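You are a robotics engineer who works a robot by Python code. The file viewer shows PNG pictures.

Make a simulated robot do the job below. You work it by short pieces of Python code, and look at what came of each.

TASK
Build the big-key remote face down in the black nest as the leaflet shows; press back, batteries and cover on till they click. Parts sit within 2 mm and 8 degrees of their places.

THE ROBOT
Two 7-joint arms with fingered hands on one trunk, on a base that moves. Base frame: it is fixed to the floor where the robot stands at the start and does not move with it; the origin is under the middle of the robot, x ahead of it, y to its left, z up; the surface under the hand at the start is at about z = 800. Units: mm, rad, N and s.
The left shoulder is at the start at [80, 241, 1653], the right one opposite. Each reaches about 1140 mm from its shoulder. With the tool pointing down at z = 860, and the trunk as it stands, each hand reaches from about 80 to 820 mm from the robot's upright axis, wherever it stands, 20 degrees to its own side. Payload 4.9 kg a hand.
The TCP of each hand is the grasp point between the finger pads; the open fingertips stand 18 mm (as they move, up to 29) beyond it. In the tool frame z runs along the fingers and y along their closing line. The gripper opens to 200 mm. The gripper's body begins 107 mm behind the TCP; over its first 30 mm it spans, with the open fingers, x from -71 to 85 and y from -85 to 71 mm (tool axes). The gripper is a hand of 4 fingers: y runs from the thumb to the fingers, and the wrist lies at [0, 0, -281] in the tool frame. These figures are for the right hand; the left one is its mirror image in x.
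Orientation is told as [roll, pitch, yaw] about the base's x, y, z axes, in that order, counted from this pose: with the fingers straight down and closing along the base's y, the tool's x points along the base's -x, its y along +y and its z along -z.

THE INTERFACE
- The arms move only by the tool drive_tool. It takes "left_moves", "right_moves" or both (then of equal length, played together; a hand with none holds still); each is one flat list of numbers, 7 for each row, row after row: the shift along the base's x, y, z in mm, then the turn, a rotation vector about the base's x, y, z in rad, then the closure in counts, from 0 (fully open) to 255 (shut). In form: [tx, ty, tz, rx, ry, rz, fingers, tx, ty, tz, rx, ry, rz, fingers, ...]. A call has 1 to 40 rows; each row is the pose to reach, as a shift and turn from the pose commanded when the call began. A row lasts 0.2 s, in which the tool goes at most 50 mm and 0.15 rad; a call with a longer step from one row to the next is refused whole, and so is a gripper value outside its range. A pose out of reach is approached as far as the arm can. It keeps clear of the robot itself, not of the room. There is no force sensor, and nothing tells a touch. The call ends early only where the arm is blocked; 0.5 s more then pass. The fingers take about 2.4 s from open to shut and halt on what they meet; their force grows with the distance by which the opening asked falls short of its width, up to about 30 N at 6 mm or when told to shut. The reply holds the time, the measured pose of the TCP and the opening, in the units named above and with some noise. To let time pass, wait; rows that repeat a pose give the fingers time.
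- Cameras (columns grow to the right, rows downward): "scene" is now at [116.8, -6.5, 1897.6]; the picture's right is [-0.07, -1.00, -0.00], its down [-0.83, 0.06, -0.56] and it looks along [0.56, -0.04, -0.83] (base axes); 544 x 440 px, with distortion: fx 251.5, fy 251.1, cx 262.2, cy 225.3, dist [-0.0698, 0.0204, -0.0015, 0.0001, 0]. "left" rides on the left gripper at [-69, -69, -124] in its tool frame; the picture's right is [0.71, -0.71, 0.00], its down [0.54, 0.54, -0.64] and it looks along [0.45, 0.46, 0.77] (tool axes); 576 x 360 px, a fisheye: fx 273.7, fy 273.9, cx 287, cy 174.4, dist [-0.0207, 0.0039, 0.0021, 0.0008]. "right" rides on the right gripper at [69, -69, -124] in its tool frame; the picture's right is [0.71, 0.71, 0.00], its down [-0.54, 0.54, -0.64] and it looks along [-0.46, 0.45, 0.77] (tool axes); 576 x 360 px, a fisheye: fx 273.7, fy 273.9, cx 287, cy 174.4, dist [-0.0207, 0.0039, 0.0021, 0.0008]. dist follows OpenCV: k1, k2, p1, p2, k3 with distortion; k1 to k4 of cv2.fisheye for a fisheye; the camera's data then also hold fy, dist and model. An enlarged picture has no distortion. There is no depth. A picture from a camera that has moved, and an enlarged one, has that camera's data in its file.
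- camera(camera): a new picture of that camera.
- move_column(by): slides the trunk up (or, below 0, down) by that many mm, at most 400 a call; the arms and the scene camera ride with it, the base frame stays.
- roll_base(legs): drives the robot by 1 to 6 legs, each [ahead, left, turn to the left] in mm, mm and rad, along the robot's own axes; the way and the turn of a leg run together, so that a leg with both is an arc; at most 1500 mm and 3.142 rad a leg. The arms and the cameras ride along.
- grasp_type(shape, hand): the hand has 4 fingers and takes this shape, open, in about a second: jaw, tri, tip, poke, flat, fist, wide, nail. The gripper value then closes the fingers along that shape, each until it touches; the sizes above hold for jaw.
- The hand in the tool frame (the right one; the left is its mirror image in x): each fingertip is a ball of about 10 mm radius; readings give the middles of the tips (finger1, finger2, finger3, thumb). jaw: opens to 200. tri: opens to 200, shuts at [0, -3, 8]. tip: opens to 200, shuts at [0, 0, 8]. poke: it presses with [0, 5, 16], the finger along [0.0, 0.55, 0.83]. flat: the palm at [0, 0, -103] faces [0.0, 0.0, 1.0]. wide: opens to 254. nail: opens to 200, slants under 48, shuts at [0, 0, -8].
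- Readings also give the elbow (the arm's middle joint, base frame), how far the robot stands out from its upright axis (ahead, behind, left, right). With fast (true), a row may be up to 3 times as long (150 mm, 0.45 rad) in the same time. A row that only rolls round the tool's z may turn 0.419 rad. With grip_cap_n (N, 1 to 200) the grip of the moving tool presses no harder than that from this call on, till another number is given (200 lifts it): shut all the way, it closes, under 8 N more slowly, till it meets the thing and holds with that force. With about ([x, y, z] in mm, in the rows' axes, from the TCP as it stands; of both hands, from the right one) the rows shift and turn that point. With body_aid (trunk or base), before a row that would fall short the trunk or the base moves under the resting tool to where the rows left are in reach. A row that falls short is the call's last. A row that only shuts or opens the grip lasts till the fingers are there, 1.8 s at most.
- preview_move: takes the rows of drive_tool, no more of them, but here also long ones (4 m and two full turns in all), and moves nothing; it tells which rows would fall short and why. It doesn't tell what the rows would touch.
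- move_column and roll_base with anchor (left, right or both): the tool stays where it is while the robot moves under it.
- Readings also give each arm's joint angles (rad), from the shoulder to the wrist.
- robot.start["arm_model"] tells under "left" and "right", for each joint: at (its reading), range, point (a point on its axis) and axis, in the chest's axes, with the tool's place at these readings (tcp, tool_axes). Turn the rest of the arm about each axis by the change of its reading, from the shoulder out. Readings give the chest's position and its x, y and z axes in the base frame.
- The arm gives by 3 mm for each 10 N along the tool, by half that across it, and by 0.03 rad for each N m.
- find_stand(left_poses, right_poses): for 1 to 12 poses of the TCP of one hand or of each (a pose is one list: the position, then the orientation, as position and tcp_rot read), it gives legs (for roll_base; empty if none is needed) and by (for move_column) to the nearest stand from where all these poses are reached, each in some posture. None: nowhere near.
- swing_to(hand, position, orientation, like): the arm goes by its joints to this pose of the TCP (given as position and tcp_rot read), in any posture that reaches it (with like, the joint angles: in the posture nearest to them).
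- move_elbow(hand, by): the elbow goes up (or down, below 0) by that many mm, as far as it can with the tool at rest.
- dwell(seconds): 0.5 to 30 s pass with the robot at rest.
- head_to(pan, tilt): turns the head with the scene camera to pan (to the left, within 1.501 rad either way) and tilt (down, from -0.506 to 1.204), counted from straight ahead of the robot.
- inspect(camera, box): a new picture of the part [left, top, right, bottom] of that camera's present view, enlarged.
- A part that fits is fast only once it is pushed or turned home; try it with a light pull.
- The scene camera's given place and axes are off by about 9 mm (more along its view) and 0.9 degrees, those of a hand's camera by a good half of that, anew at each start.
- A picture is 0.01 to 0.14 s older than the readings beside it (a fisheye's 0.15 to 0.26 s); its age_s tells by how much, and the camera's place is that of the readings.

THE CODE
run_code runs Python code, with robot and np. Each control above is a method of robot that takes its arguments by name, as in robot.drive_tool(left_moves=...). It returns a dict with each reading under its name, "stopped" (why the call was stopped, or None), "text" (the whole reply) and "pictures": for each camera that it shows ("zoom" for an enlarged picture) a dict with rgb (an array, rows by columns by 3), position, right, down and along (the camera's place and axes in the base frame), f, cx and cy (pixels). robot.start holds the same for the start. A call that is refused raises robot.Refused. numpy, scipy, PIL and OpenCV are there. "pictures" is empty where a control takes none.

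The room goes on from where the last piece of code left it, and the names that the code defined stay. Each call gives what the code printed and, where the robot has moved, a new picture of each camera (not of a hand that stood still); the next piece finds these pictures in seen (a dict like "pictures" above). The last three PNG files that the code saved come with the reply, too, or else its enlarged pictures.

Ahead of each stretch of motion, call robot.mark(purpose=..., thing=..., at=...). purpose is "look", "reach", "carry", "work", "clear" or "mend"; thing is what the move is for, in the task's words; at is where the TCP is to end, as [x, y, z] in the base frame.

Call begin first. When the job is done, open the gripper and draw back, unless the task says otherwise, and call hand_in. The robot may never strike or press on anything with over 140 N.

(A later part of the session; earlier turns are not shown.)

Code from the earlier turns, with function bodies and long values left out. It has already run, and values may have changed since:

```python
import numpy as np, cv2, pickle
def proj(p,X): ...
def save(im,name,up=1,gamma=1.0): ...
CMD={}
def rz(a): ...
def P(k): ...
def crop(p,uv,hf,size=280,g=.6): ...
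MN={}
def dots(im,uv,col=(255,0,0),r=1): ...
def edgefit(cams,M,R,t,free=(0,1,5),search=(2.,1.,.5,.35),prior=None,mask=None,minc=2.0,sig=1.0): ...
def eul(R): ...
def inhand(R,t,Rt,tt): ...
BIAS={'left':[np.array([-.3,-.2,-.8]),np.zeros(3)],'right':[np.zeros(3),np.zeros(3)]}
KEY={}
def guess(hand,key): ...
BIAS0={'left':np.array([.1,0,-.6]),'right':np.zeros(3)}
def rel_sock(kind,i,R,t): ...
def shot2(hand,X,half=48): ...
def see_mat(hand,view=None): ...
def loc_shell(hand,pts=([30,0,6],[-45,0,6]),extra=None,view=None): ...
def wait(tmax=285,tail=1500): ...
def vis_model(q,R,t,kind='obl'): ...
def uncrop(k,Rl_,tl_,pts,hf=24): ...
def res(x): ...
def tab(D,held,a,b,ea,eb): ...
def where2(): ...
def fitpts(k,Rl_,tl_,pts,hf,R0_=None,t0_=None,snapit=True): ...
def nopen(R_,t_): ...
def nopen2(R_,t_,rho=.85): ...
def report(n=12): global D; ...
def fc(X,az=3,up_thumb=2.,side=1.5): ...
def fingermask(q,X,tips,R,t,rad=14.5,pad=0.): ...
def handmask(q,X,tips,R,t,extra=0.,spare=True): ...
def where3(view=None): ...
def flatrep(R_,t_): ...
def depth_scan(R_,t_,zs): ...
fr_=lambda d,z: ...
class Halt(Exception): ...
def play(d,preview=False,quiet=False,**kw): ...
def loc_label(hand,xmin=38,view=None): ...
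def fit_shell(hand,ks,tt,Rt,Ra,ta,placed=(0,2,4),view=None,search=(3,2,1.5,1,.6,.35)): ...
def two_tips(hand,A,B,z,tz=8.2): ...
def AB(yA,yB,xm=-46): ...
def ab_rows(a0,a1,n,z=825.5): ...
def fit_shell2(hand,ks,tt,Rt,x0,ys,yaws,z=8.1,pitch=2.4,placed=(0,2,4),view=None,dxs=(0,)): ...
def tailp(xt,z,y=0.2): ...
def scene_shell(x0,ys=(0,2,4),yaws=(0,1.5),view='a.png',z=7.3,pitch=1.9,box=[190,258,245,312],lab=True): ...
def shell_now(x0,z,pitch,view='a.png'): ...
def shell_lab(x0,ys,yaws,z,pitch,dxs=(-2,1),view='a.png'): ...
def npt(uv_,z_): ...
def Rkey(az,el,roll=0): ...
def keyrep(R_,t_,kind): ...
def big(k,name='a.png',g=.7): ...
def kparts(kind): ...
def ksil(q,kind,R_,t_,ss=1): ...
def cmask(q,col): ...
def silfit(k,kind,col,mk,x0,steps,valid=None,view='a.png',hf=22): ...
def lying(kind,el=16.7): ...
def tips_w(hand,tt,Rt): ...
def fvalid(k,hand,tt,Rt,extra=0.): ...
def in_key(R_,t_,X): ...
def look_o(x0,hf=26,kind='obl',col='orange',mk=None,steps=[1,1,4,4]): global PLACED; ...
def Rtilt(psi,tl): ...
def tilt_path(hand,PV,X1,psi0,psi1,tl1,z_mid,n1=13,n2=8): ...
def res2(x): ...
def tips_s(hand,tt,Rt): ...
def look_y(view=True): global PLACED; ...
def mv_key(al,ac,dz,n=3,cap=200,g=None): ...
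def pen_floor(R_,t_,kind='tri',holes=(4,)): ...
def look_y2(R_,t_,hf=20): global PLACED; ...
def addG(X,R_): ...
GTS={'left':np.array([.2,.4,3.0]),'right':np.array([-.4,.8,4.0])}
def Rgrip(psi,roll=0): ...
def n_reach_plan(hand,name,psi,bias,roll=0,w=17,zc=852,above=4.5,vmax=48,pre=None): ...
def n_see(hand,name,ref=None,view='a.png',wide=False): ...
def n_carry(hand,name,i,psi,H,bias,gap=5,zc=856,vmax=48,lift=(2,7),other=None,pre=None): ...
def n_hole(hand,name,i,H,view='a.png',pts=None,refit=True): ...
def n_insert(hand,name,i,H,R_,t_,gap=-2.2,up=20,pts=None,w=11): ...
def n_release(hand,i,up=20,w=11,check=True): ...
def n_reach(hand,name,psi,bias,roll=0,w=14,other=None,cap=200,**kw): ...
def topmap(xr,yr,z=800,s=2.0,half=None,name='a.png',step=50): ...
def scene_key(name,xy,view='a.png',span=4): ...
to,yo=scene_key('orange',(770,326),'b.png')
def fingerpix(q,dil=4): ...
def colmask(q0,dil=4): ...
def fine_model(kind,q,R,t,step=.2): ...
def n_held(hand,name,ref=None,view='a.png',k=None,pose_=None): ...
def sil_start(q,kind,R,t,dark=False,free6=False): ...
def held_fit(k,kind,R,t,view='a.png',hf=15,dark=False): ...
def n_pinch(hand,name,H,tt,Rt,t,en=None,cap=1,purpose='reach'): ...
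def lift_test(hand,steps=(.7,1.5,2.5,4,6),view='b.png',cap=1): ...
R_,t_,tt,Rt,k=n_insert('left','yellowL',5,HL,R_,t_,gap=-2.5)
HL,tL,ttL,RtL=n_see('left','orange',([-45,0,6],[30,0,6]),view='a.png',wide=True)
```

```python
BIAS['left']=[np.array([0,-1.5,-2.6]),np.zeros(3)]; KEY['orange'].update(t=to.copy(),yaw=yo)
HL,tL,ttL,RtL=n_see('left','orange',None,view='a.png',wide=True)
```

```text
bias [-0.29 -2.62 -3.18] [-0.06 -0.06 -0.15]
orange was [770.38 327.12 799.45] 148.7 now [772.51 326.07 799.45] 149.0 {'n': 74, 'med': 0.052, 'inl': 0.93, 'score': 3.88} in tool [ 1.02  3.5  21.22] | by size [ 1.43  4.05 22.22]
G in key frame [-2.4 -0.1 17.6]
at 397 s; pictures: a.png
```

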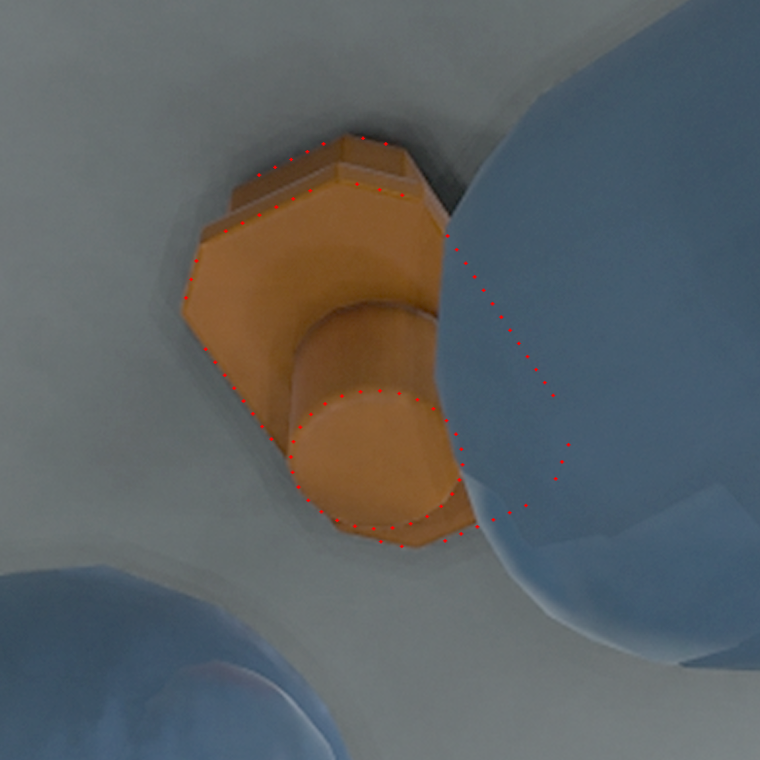

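```python
ZH={'left':13.85,'right':14.6}
def n_pick(hand,name,H,tt,Rt,t,en=3.3,lift=(.7,1.5,2.5,4,6),other=None):
    p0,Rc,g=CMD[hand]; d=t+[0,0,13.2-en]-(tt+Rt@GTS[hand]); tg=p0+d; print('centring by',d); lat=np.r_[d[:2],0]; big_=np.linalg.norm(lat)>3
    robot.mark(purpose='reach',thing=name.rstrip('NRFL')+' key',at=[float(v) for v in tg])
    play({hand:([(p0+lat*.7+[0,0,d[2]*.1],Rc,g)] if big_ else [])+[(p0+lat+[0,0,d[2]*.45],Rc,g),(p0+lat+[0,0,d[2]*.92],Rc,g),(tg,Rc,g),(tg,Rc,255),(tg,Rc,255)]},grip_cap_n=1)
    H0=n_held(hand,name,None,view='a.png')
    robot.mark(purpose='carry',thing=name.rstrip('NRFL')+' key',at=[float(v) for v in tg+[0,0,lift[-1]]])
    play({hand:[(tg+[0,0,z_],Rc,255) for z_ in lift]},grip_cap_n=1)
    return n_inhand(hand,name,H0,view='b.png')
def n_inhand(hand,name,H0,view='b.png',z=None):
    z=z or ZH[hand]; X=CMD[hand][0]+BIAS[hand][0]+CMD[hand][1]@H0[1]; k=shot2(hand,X+[0,0,6],44); b0=BIAS0[hand].copy(); BIAS0[hand]=BIAS[hand][0]*[1.6,1.6,1]; tt,Rt=guess(hand,k); BIAS0[hand]=b0
    m=MN[hand][0]; h=m+(H0[1]-m)*(z-m[2])/(H0[1][2]-m[2]); h=np.r_[h[:2],z]
    R,t=held_fit(k,KEY[name]['kind'],Rt@H0[0],tt+Rt@h,view=view,dark=name=='black'); H=inhand(R,t,Rt,tt); print(name,'lifted, in tool',H[1],'turned',np.round(eul(H[0]@H0[0].T),1)); return H
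def n_held(hand,name,ref=None,view='a.png'):
    K=KEY[name]; b0=BIAS0[hand].copy(); BIAS0[hand]=BIAS[hand][0]*[1.6,1.6,1]; tt=None
    if ref=='mat': _,tt,Rt=see_mat(hand)
    elif ref is not None: tt,Rt=loc_shell(hand,ref)
    k=shot2(hand,K['t']+[0,0,6],44)
    if tt is None: tt,Rt=guess(hand,k)
    BIAS0[hand]=b0
    m=MN[hand][0]; h0=np.array([.4,1.6,ZH[hand]]) if hand=='left' else np.array([0,1.8,ZH[hand]])
    R,t=held_fit(k,K['kind'],rz(np.radians(K['yaw'])),tt+Rt@h0,view=view,dark=name=='black'); H=inhand(R,t,Rt,tt); print(name,'in tool',H[1],'yaw',round(eul(R)[2],1),'z',round(t[2],1)); return H
HL=n_pick('left','orange',HL,ttL,RtL,tL,en=3.4)
```

```text
centring by [ 2.42  0.07 -7.82]
left t 399.3 pos [771.3 324.7 813.1] err [-0.26 -4.01 -2.93] rpy [   0.06   -0.11 -105.14] rerr [-0.13 -0.03 -0.14] w 1.4 q [-0.536, -0.403, 0.497, 1.923, 0.19, -1.56, -0.195] chestz 1563.2
  tips [[-143.1, 0.6, -10.6], [-0.1, 10.1, -8.0], [144.4, 0.8, -10.4], [-0.2, -10.0, -8.3]]
silhouette [-0.45  0.05  0.96] cost 0.8
edges [ 0.09 -0.01  0.  ] -0.5 {'n': 178, 'med': 0.025, 'inl': 0.99}
orange in tool [ 0.34  1.24 13.85] yaw 149.5 z 799.1
left t 400.6 pos [770.7 325.3 817.9] err [-0.86 -3.41 -4.13] rpy [   0.06   -0.06 -105.14] rerr [-0.07 -0.04 -0.14] w 1.4 q [-0.534, -0.405, 0.499, 1.936, 0.192, -1.571, -0.195] chestz 1563.3
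  tips [[-137.2, 0.0, -6.5], [-0.1, 10.1, -8.0], [144.4, 0.8, -10.4], [-0.2, -10.0, -8.3]]
silhouette [-0.22  0.13  0.91] cost 0.5
edges [ 0.14 -0.01  0.  ] -0.3 {'n': 182, 'med': 0.033, 'inl': 0.99}
orange lifted, in tool [ 0.44  1.13 13.85] turned [ 0.   0.  -0.6]
at 401 s; pictures: scene, left, a.png, b.png
```

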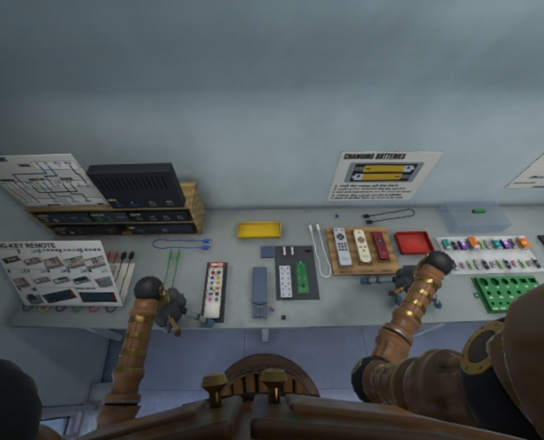

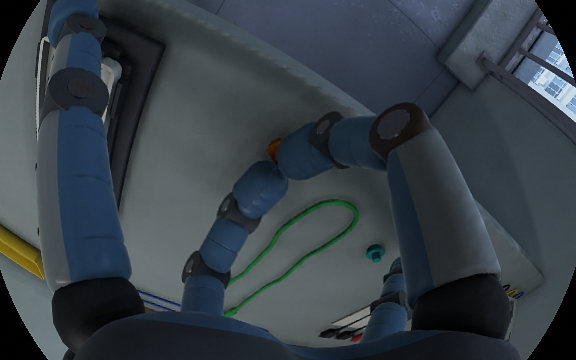

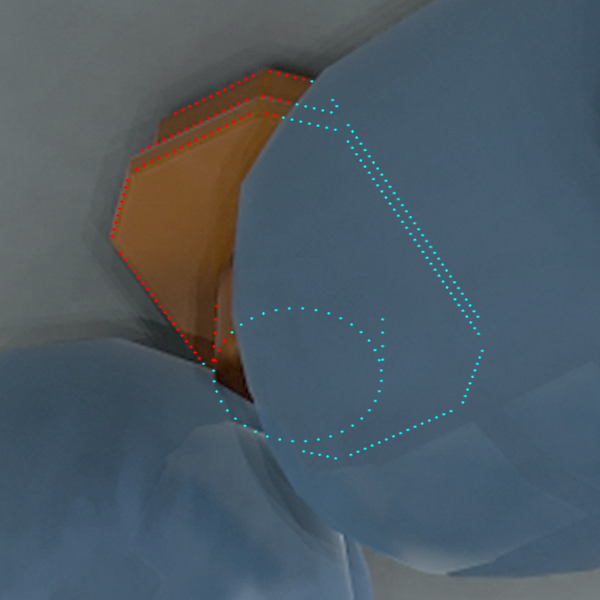

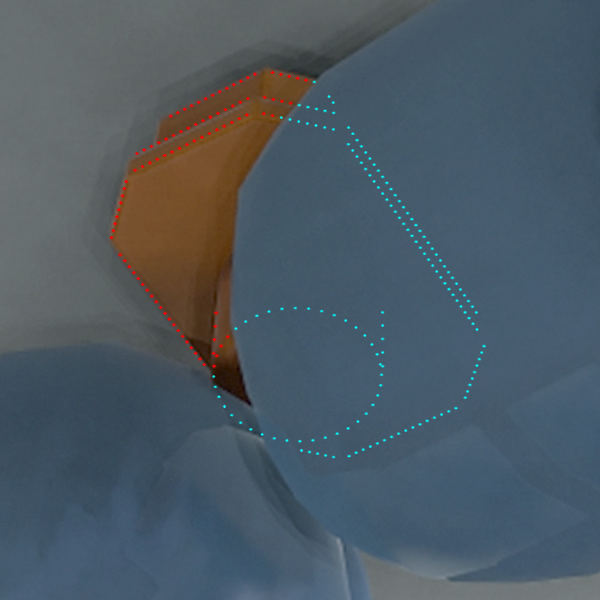

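```python
n_carry('left','orange',7,-74,HL,(1,-2.2,-2.4),zc=856,lift=(4,),gap=6)
R_,t_,tt,Rt,k=n_hole('left','orange',7,HL)
```

```text
to [870.72 178.46 838.19] [  0.     0.   -78.49]
left t 402.9 pos [870.3 175.8 836. ] err [-0.42 -2.66 -2.19] rpy [ -0.11   0.   -78.55] rerr [-0.02  0.11 -0.06] w 1.5 q [-0.529, -0.112, 0.293, 1.784, 0.031, -1.677, 0.44] chestz 1563.7
  tips [[-137.2, 0.0, -6.5], [-0.1, 10.1, -8.0], [144.4, 0.8, -10.4], [-0.2, -10.0, -8.3]]
11 rows
shell seen off by [ 2.04 -1.21 -1.37] [-0.09 -0.3  -0.1 ] {'n': 261, 'med': 0.013, 'inl': 0.98}
bias [-1.1  -2.26 -1.19] [0.14 0.39 0.08]
as gripped key vs hole: xyz [-2.19 -0.15  7.2 ] yaw 0.1 lean [ 0.49 -0.17]
at 403 s; pictures: scene, left, a.png
```

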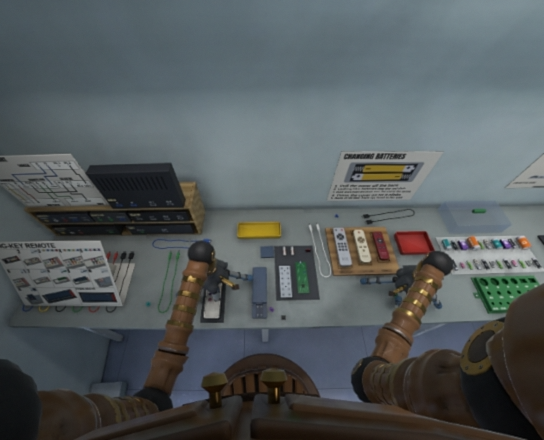

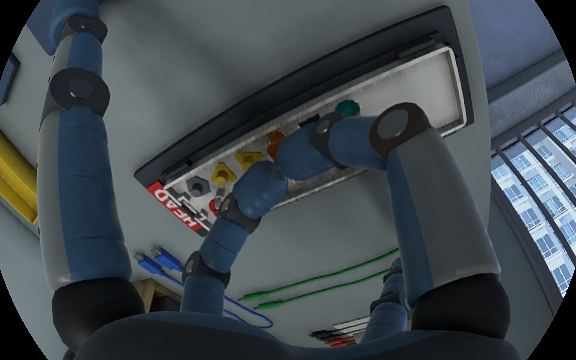

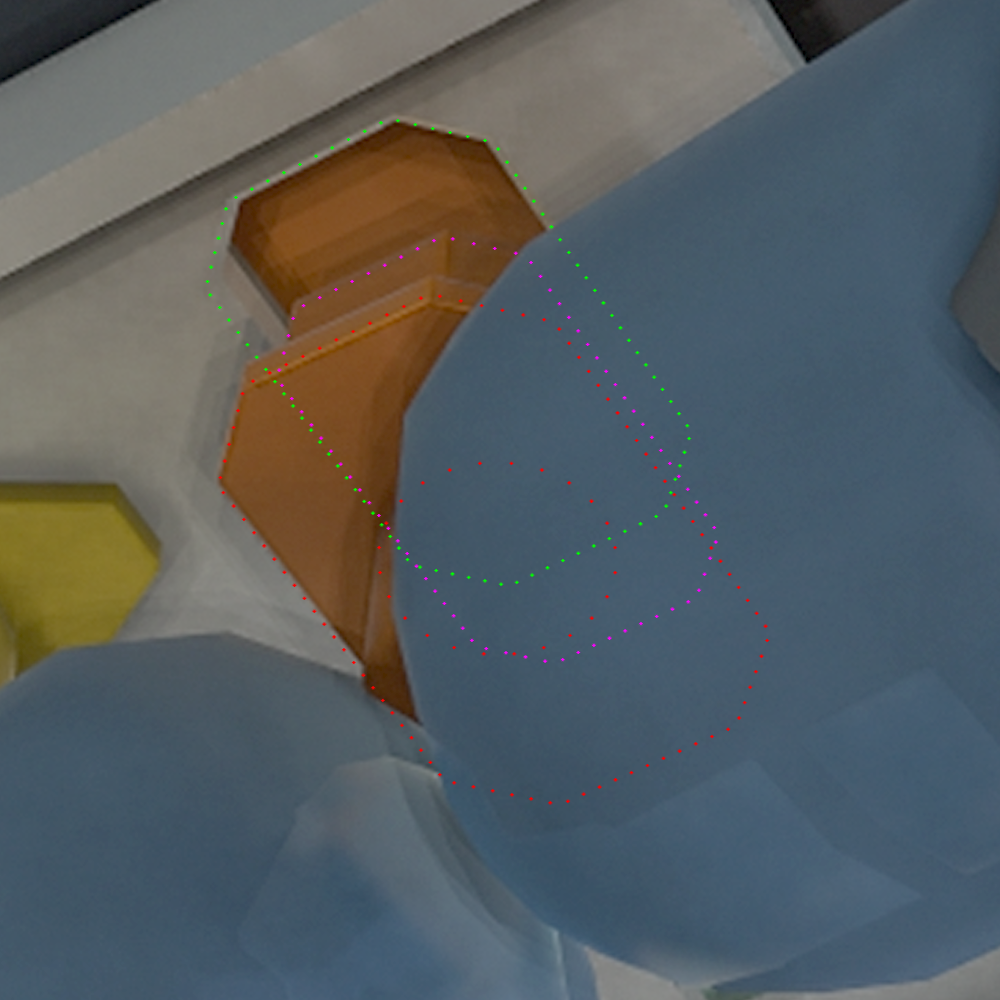

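```python
R_,t_,tt,Rt,k=n_insert('left','orange',7,HL,R_,t_,gap=-2.5,pts=([35,0,6],[-75,0,6]))
```

```text
shell seen off by [-0.01 -1.66 -0.46] [-0.33 -0.05 -0.05] {'n': 248, 'med': 0.013, 'inl': 0.95}
bias [-1.   -2.19 -1.92] [0.34 0.17 0.01]
as gripped key vs hole: xyz [0.15 0.13 0.28] yaw -0.1 lean [ 0.27 -0.38]
shell seen off by [-0.25 -1.71 -0.52] [-0.23 -0.08 -0.07] {'n': 240, 'med': 0.015, 'inl': 0.99}
bias [-0.86 -1.81 -2.17] [0.25 0.23 0.02]
as gripped key vs hole: xyz [ 0.26  0.5  -2.75] yaw -0.1 lean [ 0.33 -0.29]
at 405 s; pictures: scene, left, a.png, b.png
```

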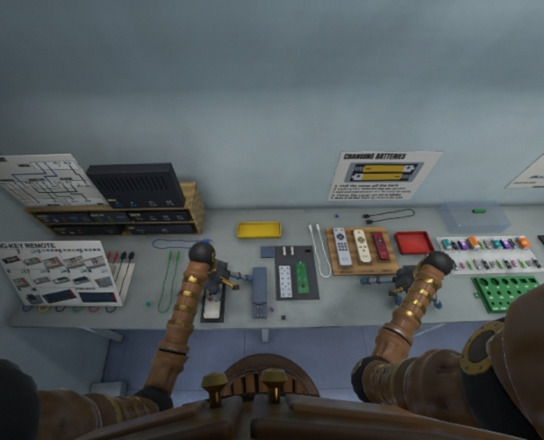

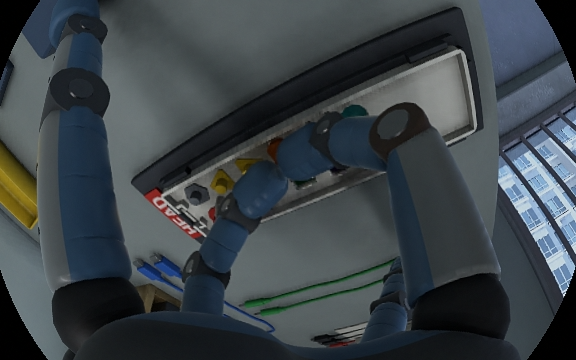

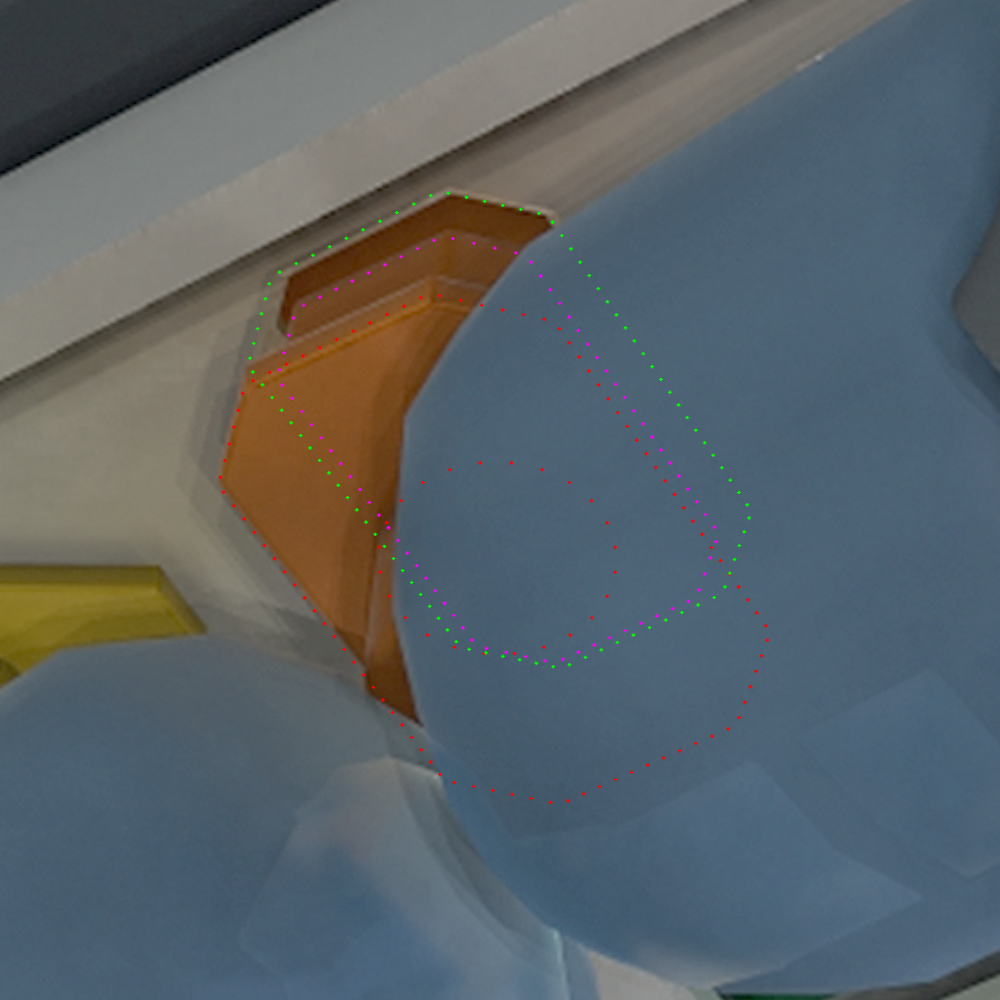

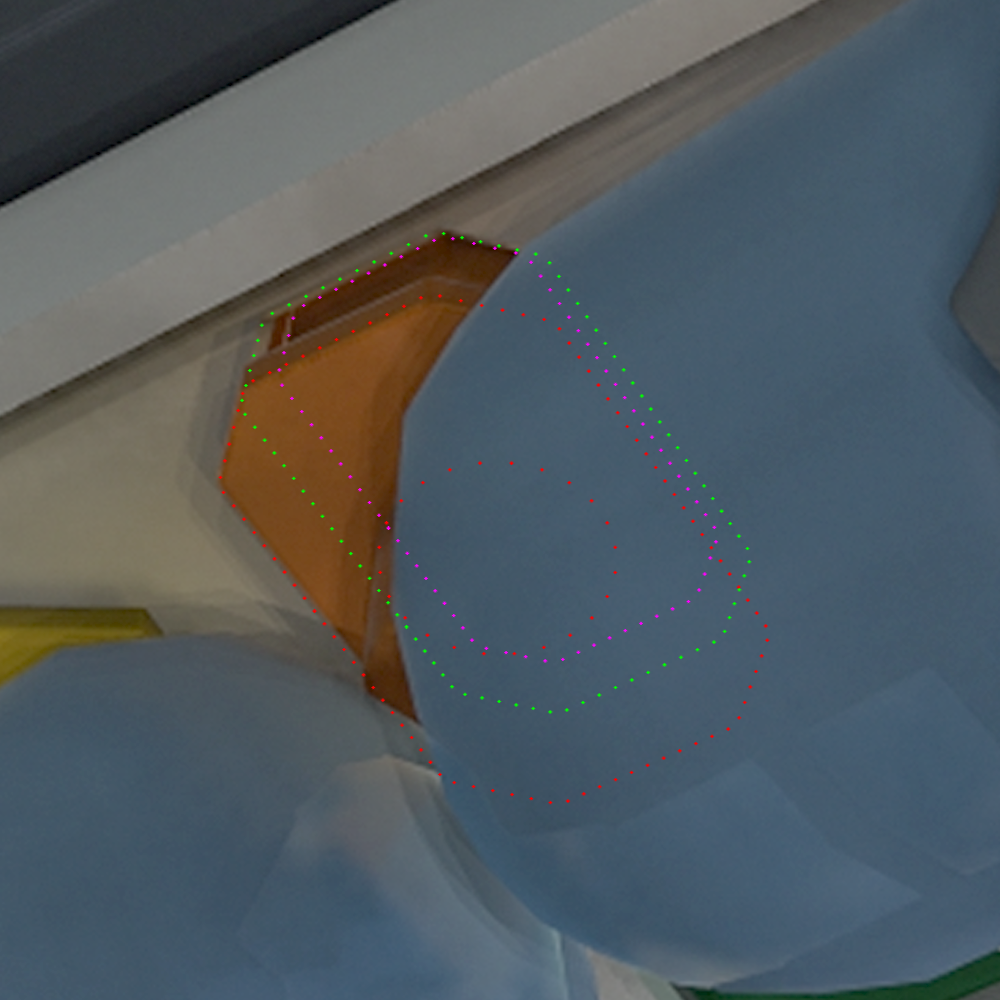

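```python
n_release('left',7)
HR,tR,ttR,RtR=n_see('right','green',None,view='a.png')
HR=n_pick('right','green',HR,ttR,RtR,tR,en=3.2)
```

```text
shell seen off by [ 0.51 -1.59  0.65] [-0.05 -0.17 -0.12] {'n': 307, 'med': 0.018, 'inl': 0.96}
bias [-1.27 -2.02 -3.74] [0.08 0.28 0.09]
orange {'n': 169, 'med': 0.019, 'inl': 0.99} key vs hole: xyz [-0.06  0.02 -5.  ] yaw 2.4 lean [0. 0.]
orange {'n': 169, 'med': 0.019, 'inl': 0.99} key vs hole: xyz [-0.06  0.02 -5.  ] yaw 2.3 lean [0. 0.]
bias [-1.56  5.58 -0.79] [-0.22  0.06 -0.06]
green was [ 790.63 -543.4   799.45] 1.2 now [ 789.75 -544.38  799.45] 1.1 {'n': 91, 'med': 0.063, 'inl': 0.96, 'score': 3.09} in tool [ 1.57  1.5  21.21] | by size [ 1.31  1.88 21.88]
G in key frame [-0.8 -1.6 17.2]
centring by [ 0.77  1.63 -7.21]
right t 409.5 pos [ 789.8 -547.1  813.8] err [-0.28  1.94 -0.44] rpy [   0.06   -0.17 -115.05] rerr [-0.18  0.02 -0.05] w 1.7 q [0.764, -0.01, 0.028, 1.632, -0.003, -1.618, -0.354] chestz 1563.7
  tips [[142.7, 0.9, -9.8], [0.4, 9.8, -8.0], [-143.1, 0.0, -9.5], [0.0, -10.0, -7.3]]
silhouette [-0.86 -0.48 -3.24] cost 8.4
edges [ 0.3 -0.2  0. ] 2.9 {'n': 179, 'med': 0.054, 'inl': 0.94}
green in tool [-0.85  1.58 14.6 ] yaw 0.7 z 798.7
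right t 410.8 pos [ 790.3 -548.4  820.2] err [ 0.22  0.64 -0.04] rpy [   0.06   -0.17 -115.05] rerr [-0.18  0.02 -0.05] w 1.3 q [0.763, -0.01, 0.028, 1.648, -0.003, -1.634, -0.354] chestz 1563.7
  tips [[138.3, -0.5, -7.1], [0.9, 11.4, -8.2], [-140.7, 0.5, -8.7], [0.0, -10.0, -7.3]]
silhouette [ 0.31  0.03 -0.7 ] cost 1.9
edges [ 0.11 -0.06  0.  ] 0.3 {'n': 184, 'med': 0.038, 'inl': 0.98}
green lifted, in tool [-0.69  1.97 14.6 ] turned [ 0.  -0.   0.3]
at 411 s; pictures: scene, right, left, c.png, a.png, b.png
```

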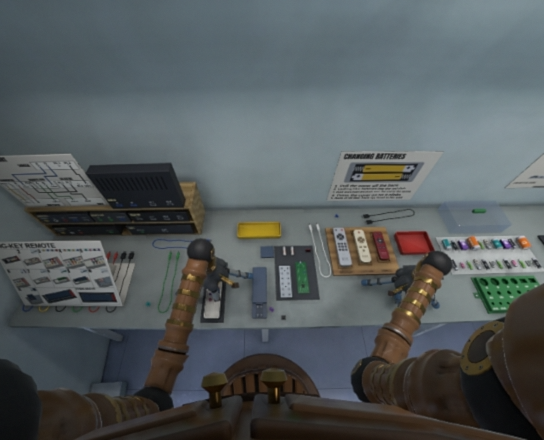

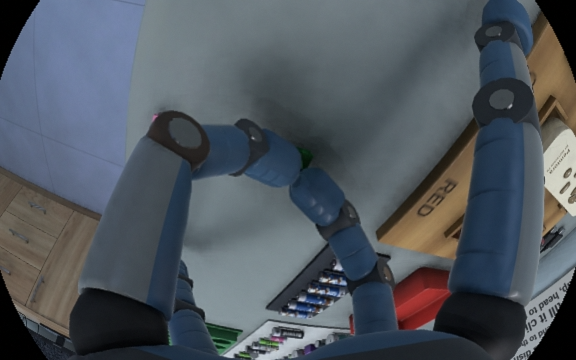

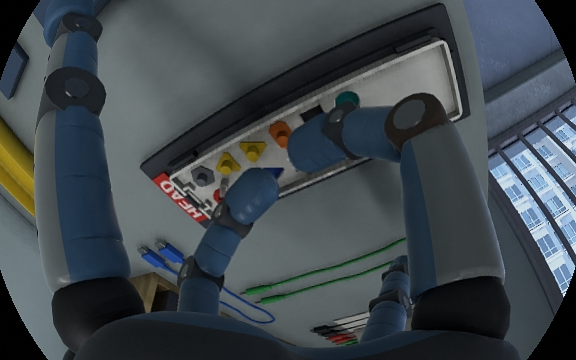

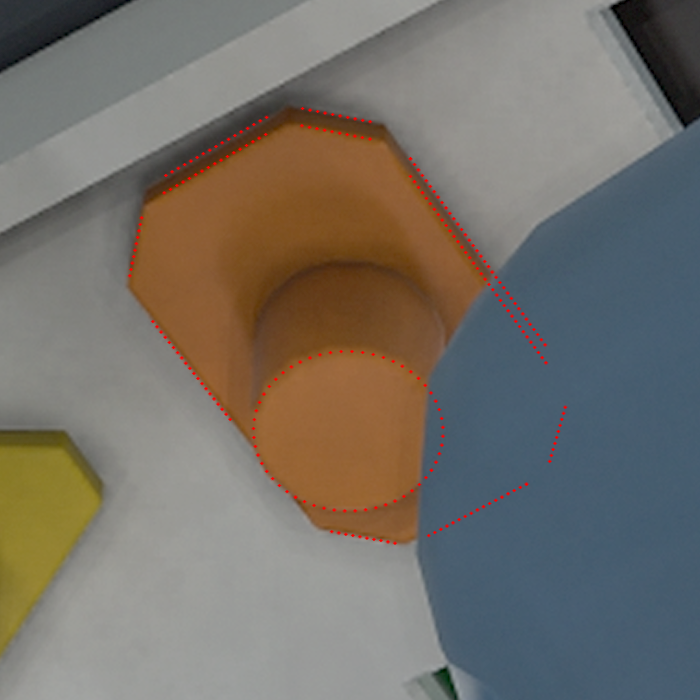

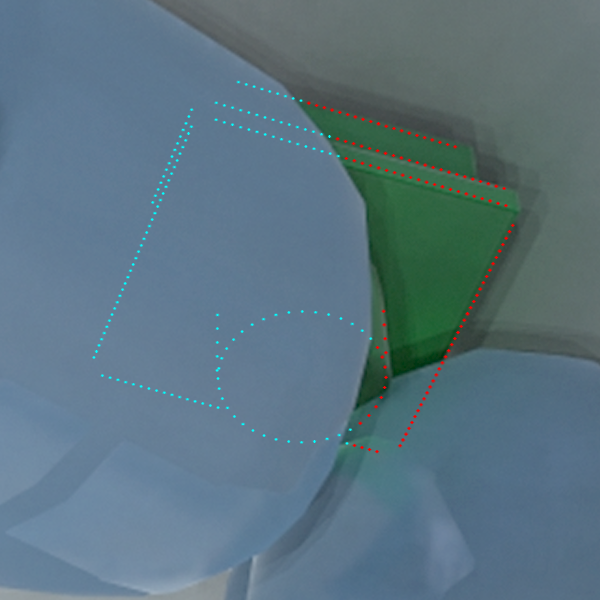

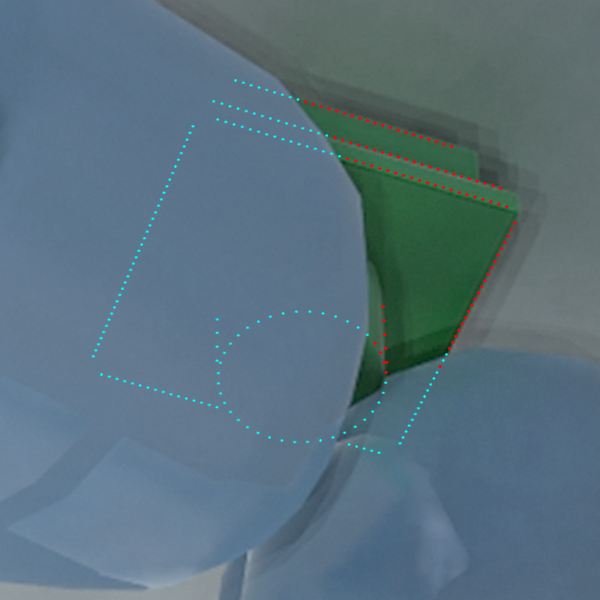

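```python
plL,tgL=n_reach_plan('left','teal',35,(0,-1,-2.6),w=14,zc=860,above=8)
print(len(plL),[np.round(p[0]).tolist() for p in plL[::3]])
n_carry('right','green',6,-116,HR,(0,5,-.8),zc=868,lift=(4,),gap=6,other={'left':plL})
R_,t_,tt,Rt,k=n_hole('right','green',6,HR)
```

```text
21 [[871.0, 191.0, 859.0], [863.0, 241.0, 859.0], [855.0, 293.0, 858.0], [847.0, 345.0, 858.0], [838.0, 397.0, 857.0], [830.0, 447.0, 856.0], [828.0, 459.0, 825.0]]
to [872.76 198.42 837.34] [   0.     0.  -118.6]
right t 416.4 pos [870.8 199.7 837.7] err [-1.96  1.28  0.36] rpy [  -0.23   -0.29 -118.54] rerr [-0.14  0.34  0.06] w 1.3 q [-0.143, 0.426, -0.995, 1.314, 0.356, -1.559, 1.588] chestz 1562.9
  tips [[138.3, -0.5, -7.1], [0.1, 10.0, -7.3], [-140.7, 0.5, -8.7], [0.0, -10.0, -7.3]]
left t 416.4 pos [827.5 455.9 819.8] err [-0.91 -3.25 -4.05] rpy [ 0.4  -0.11 35.07] rerr [0.39 0.14 0.07] w 16.9 q [-0.093, -0.131, 0.524, 1.756, 0.059, -1.639, 1.758] chestz 1562.9
  tips [[-142.7, -0.2, -8.9], [0.5, 17.2, -8.7], [138.1, -0.2, -6.9], [-0.2, -17.8, -7.9]]
23 rows
shell seen off by [ 0.52 -0.31 -1.17] [-0.17 -0.14  0.04] {'n': 219, 'med': 0.019, 'inl': 0.98}
bias [-0.88  5.76  0.96] [-0.04  0.45  0.01]
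as gripped key vs hole: xyz [-1.04  0.69  7.75] yaw 0.0 lean [ 0.36 -0.15]
at 416 s; pictures: scene, right, left, a.png
```

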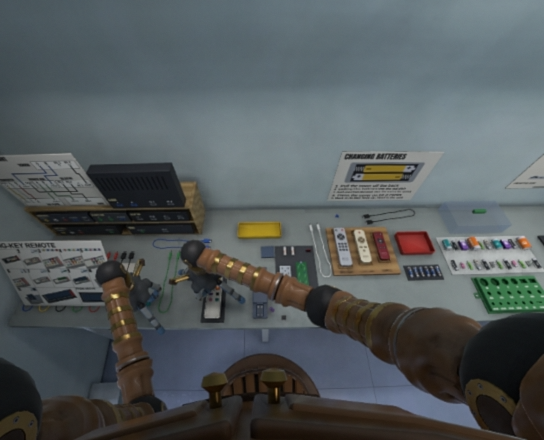

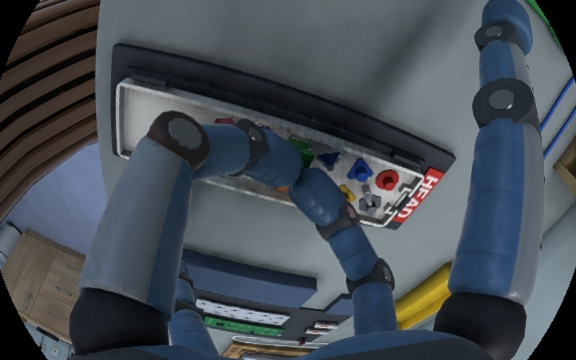

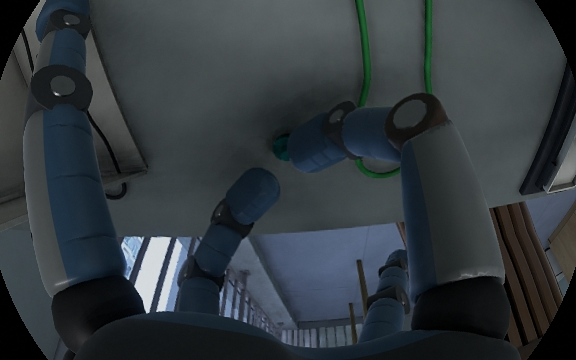

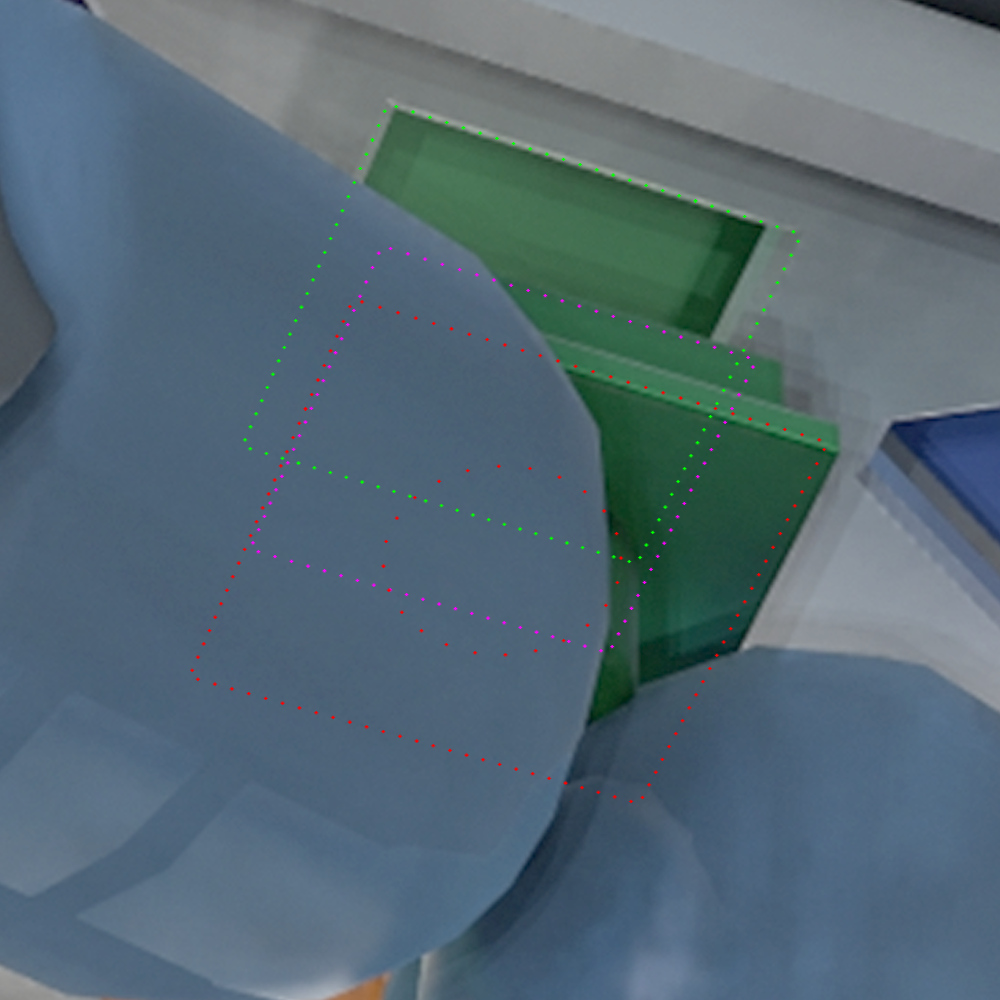

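```python
def n_refit(hand,name,i,H,k,tt,Rt,view='a.png',lean=.04):
    kind=KEY[name]['kind']; q=P(k); m=colmask(q); R,t=Rt@H[0],tt+Rt@H[1]; res=[]; ty_=Rt[:,1]; tx_=Rt[:,0]
    for a,b in ((0,0),(0,.6),(0,-.6),(.5,0),(-.5,0),(0,1.1),(0,-1.1)):
        t1=t+a*tx_+b*ty_; M=fine_model(kind,q,R,t1)
        try:
            R1,t1,inf=edgefit([q],M,R,t1,free=(0,1,5),search=(.5,.3),mask=m,minc=1.0,prior=np.array([1,1,1,.05,.05,.04]))
            R1,t1,inf=edgefit([q],M,R1,t1,free=(0,1,3,4,5),search=(.35,.22),mask=m,minc=1.0,prior=np.array([1,1,1,lean,lean,.03])); res.append((inf['n']*inf['inl'],R1,t1,inf,M))
        except Exception as e: pass
    res.sort(key=lambda x:-x[0]); _,R1,t1,inf,M=res[0]; H1=inhand(R1,t1,Rt,tt); print('refit',[(round(r_[0]),np.round(Rt.T@(r_[2]-t),1).tolist()) for r_ in res[:3]],inf,'in tool',H1[1]); rel_sock(kind,i,R1,t1)
    if view:
        uv=proj(q,t1+[0,0,5])[0]; h_=16*q['f']/((t1-q['position'])@q['along']); s=800/(2*h_); im=crop(q,uv,h_,800); X=t1+M[::2,:3]@R1.T; ok=m(q,X)
        im=dots(im,(proj(q,X[ok])-uv)*s+399.5,(255,0,0),1.); save(im,view)
    return H1,R1,t1
HR,R_,t_=n_refit('right','green',6,HR,k,tt,Rt)
```

```text
refit [(184, [0.6, 0.5, -0.0]), (184, [0.6, 0.5, -0.0]), (184, [0.6, 0.5, -0.0])] {'n': 186, 'med': 0.037, 'inl': 0.99} in tool [-0.05  2.46 14.59]
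key vs hole: xyz [-0.32  1.06  7.75] yaw 0.9 lean [-1.49 -2.68]
at 416 s; pictures: a.png
```

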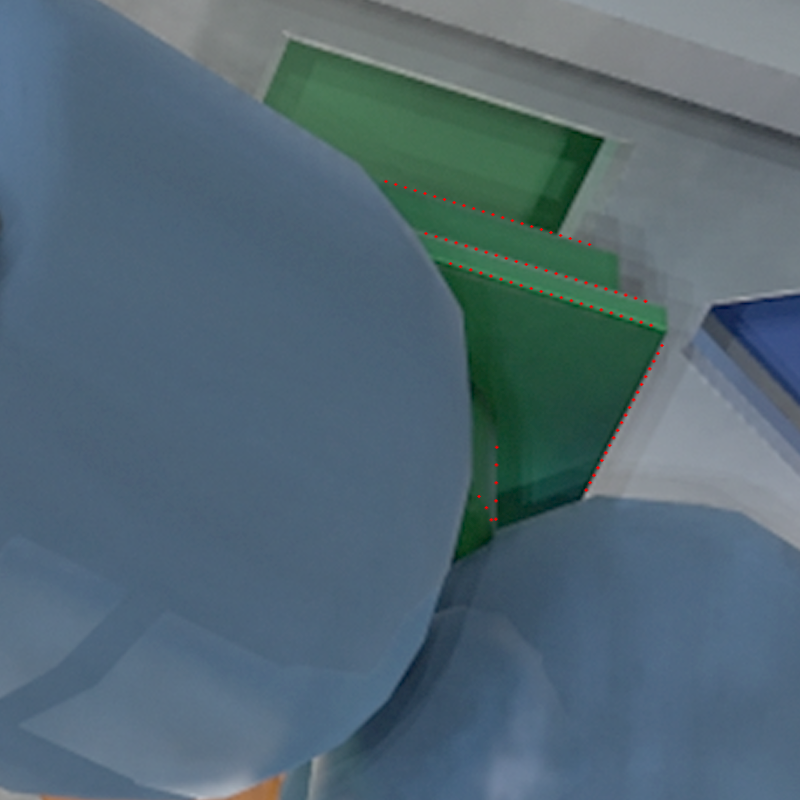

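```python
R_,t_,tt,Rt,k=n_insert('right','green',6,HR,R_,t_,gap=-2.5,pts=([35,0,6],[-75,0,6]))
```

```text
shell seen off by [-0.65  0.8  -0.26] [ 0.05  0.04 -0.01] {'n': 192, 'med': 0.013, 'inl': 0.95}
bias [0.02 5.16 0.7 ] [-0.39 -0.2   0.04]
as gripped key vs hole: xyz [ 1.11 -0.63  0.78] yaw 0.0 lean [-2.19 -2.34]
shell seen off by [-0.02  0.46 -0.29] [0.05 0.05 0.01] {'n': 183, 'med': 0.014, 'inl': 0.97}
bias [0.26 5.28 0.77] [-0.38 -0.24  0.01]
as gripped key vs hole: xyz [ 0.24  0.13 -2.43] yaw 0.0 lean [-2.23 -2.36]
at 419 s; pictures: scene, right, a.png, b.png
```

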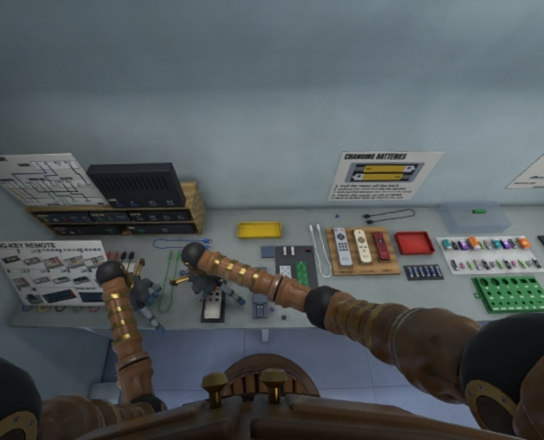

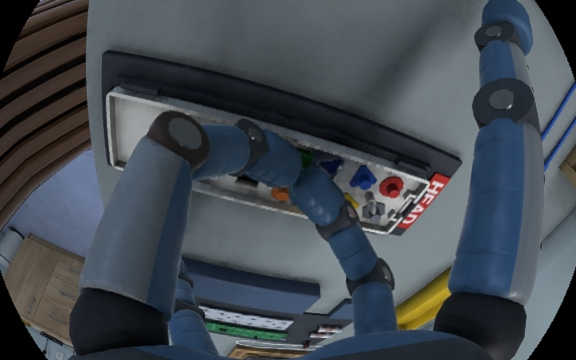

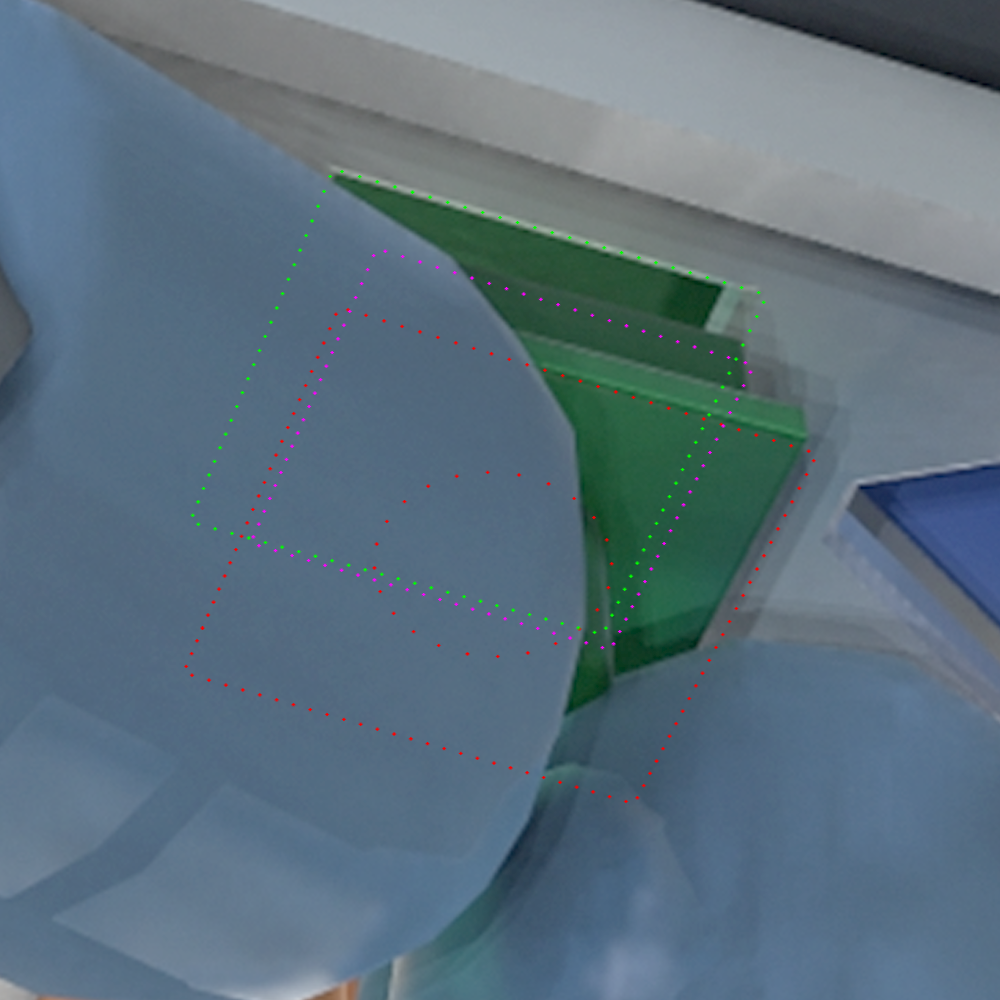

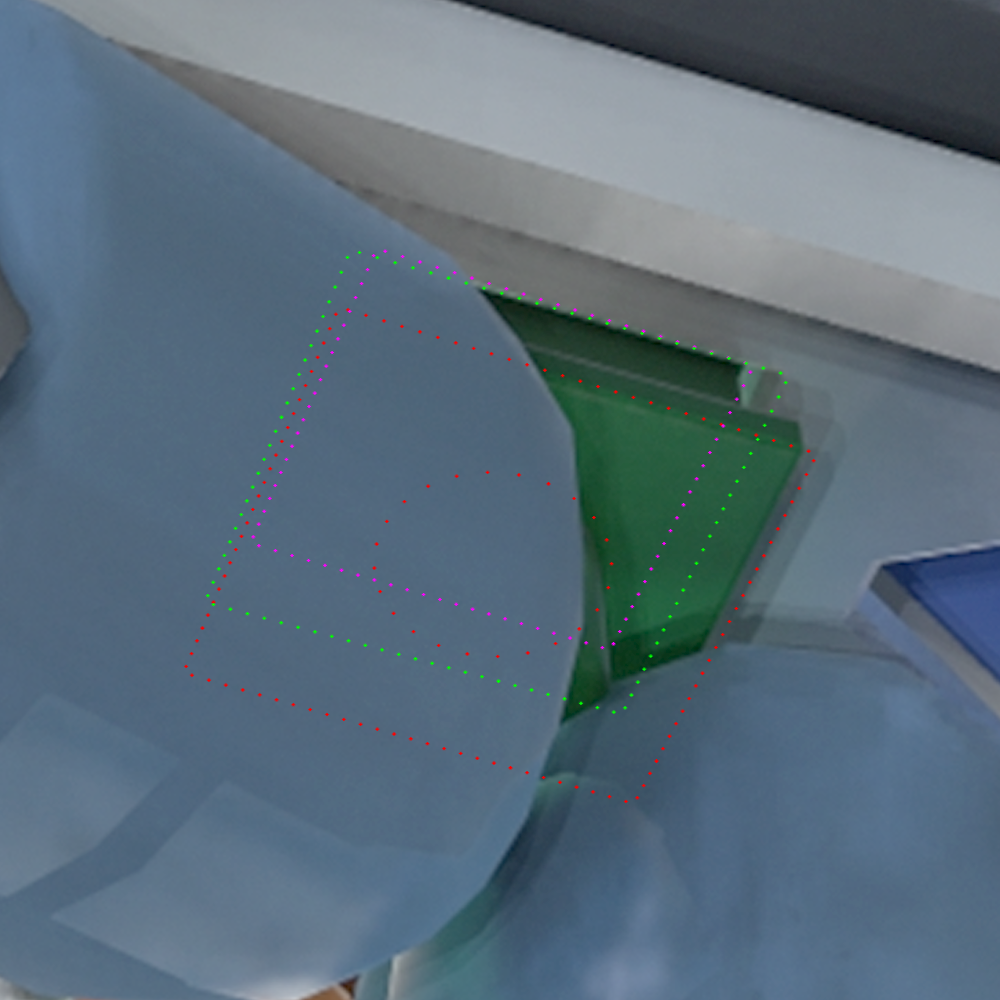

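```python
n_release('right',6)
tb,yb=scene_key('blueF',(1206.5,-395.4),'a.png',span=5)
topmap((1050,1330),(-600,-180),s=2.4,name='b.png')
```

```text
shell seen off by [1.25 0.2  1.31] [ 0.03 -0.13  0.11] {'n': 257, 'med': 0.012, 'inl': 0.95}
bias [-0.22  6.15 -1.05] [-0.34 -0.05 -0.11]
green {'n': 191, 'med': 0.031, 'inl': 0.97} key vs hole: xyz [-0.26  0.28 -5.  ] yaw -0.5 lean [0. 0.]
green {'n': 186, 'med': 0.036, 'inl': 0.98} key vs hole: xyz [-0.26  0.27 -5.  ] yaw -0.3 lean [0. 0.]
blueF [1205.48 -395.63  799.45] 110.11683863385073 {'n': 121, 'med': 0.061, 'inl': 0.86, 'score': 5.44}
at 422 s; pictures: scene, right, c.png, a.png, b.png
```

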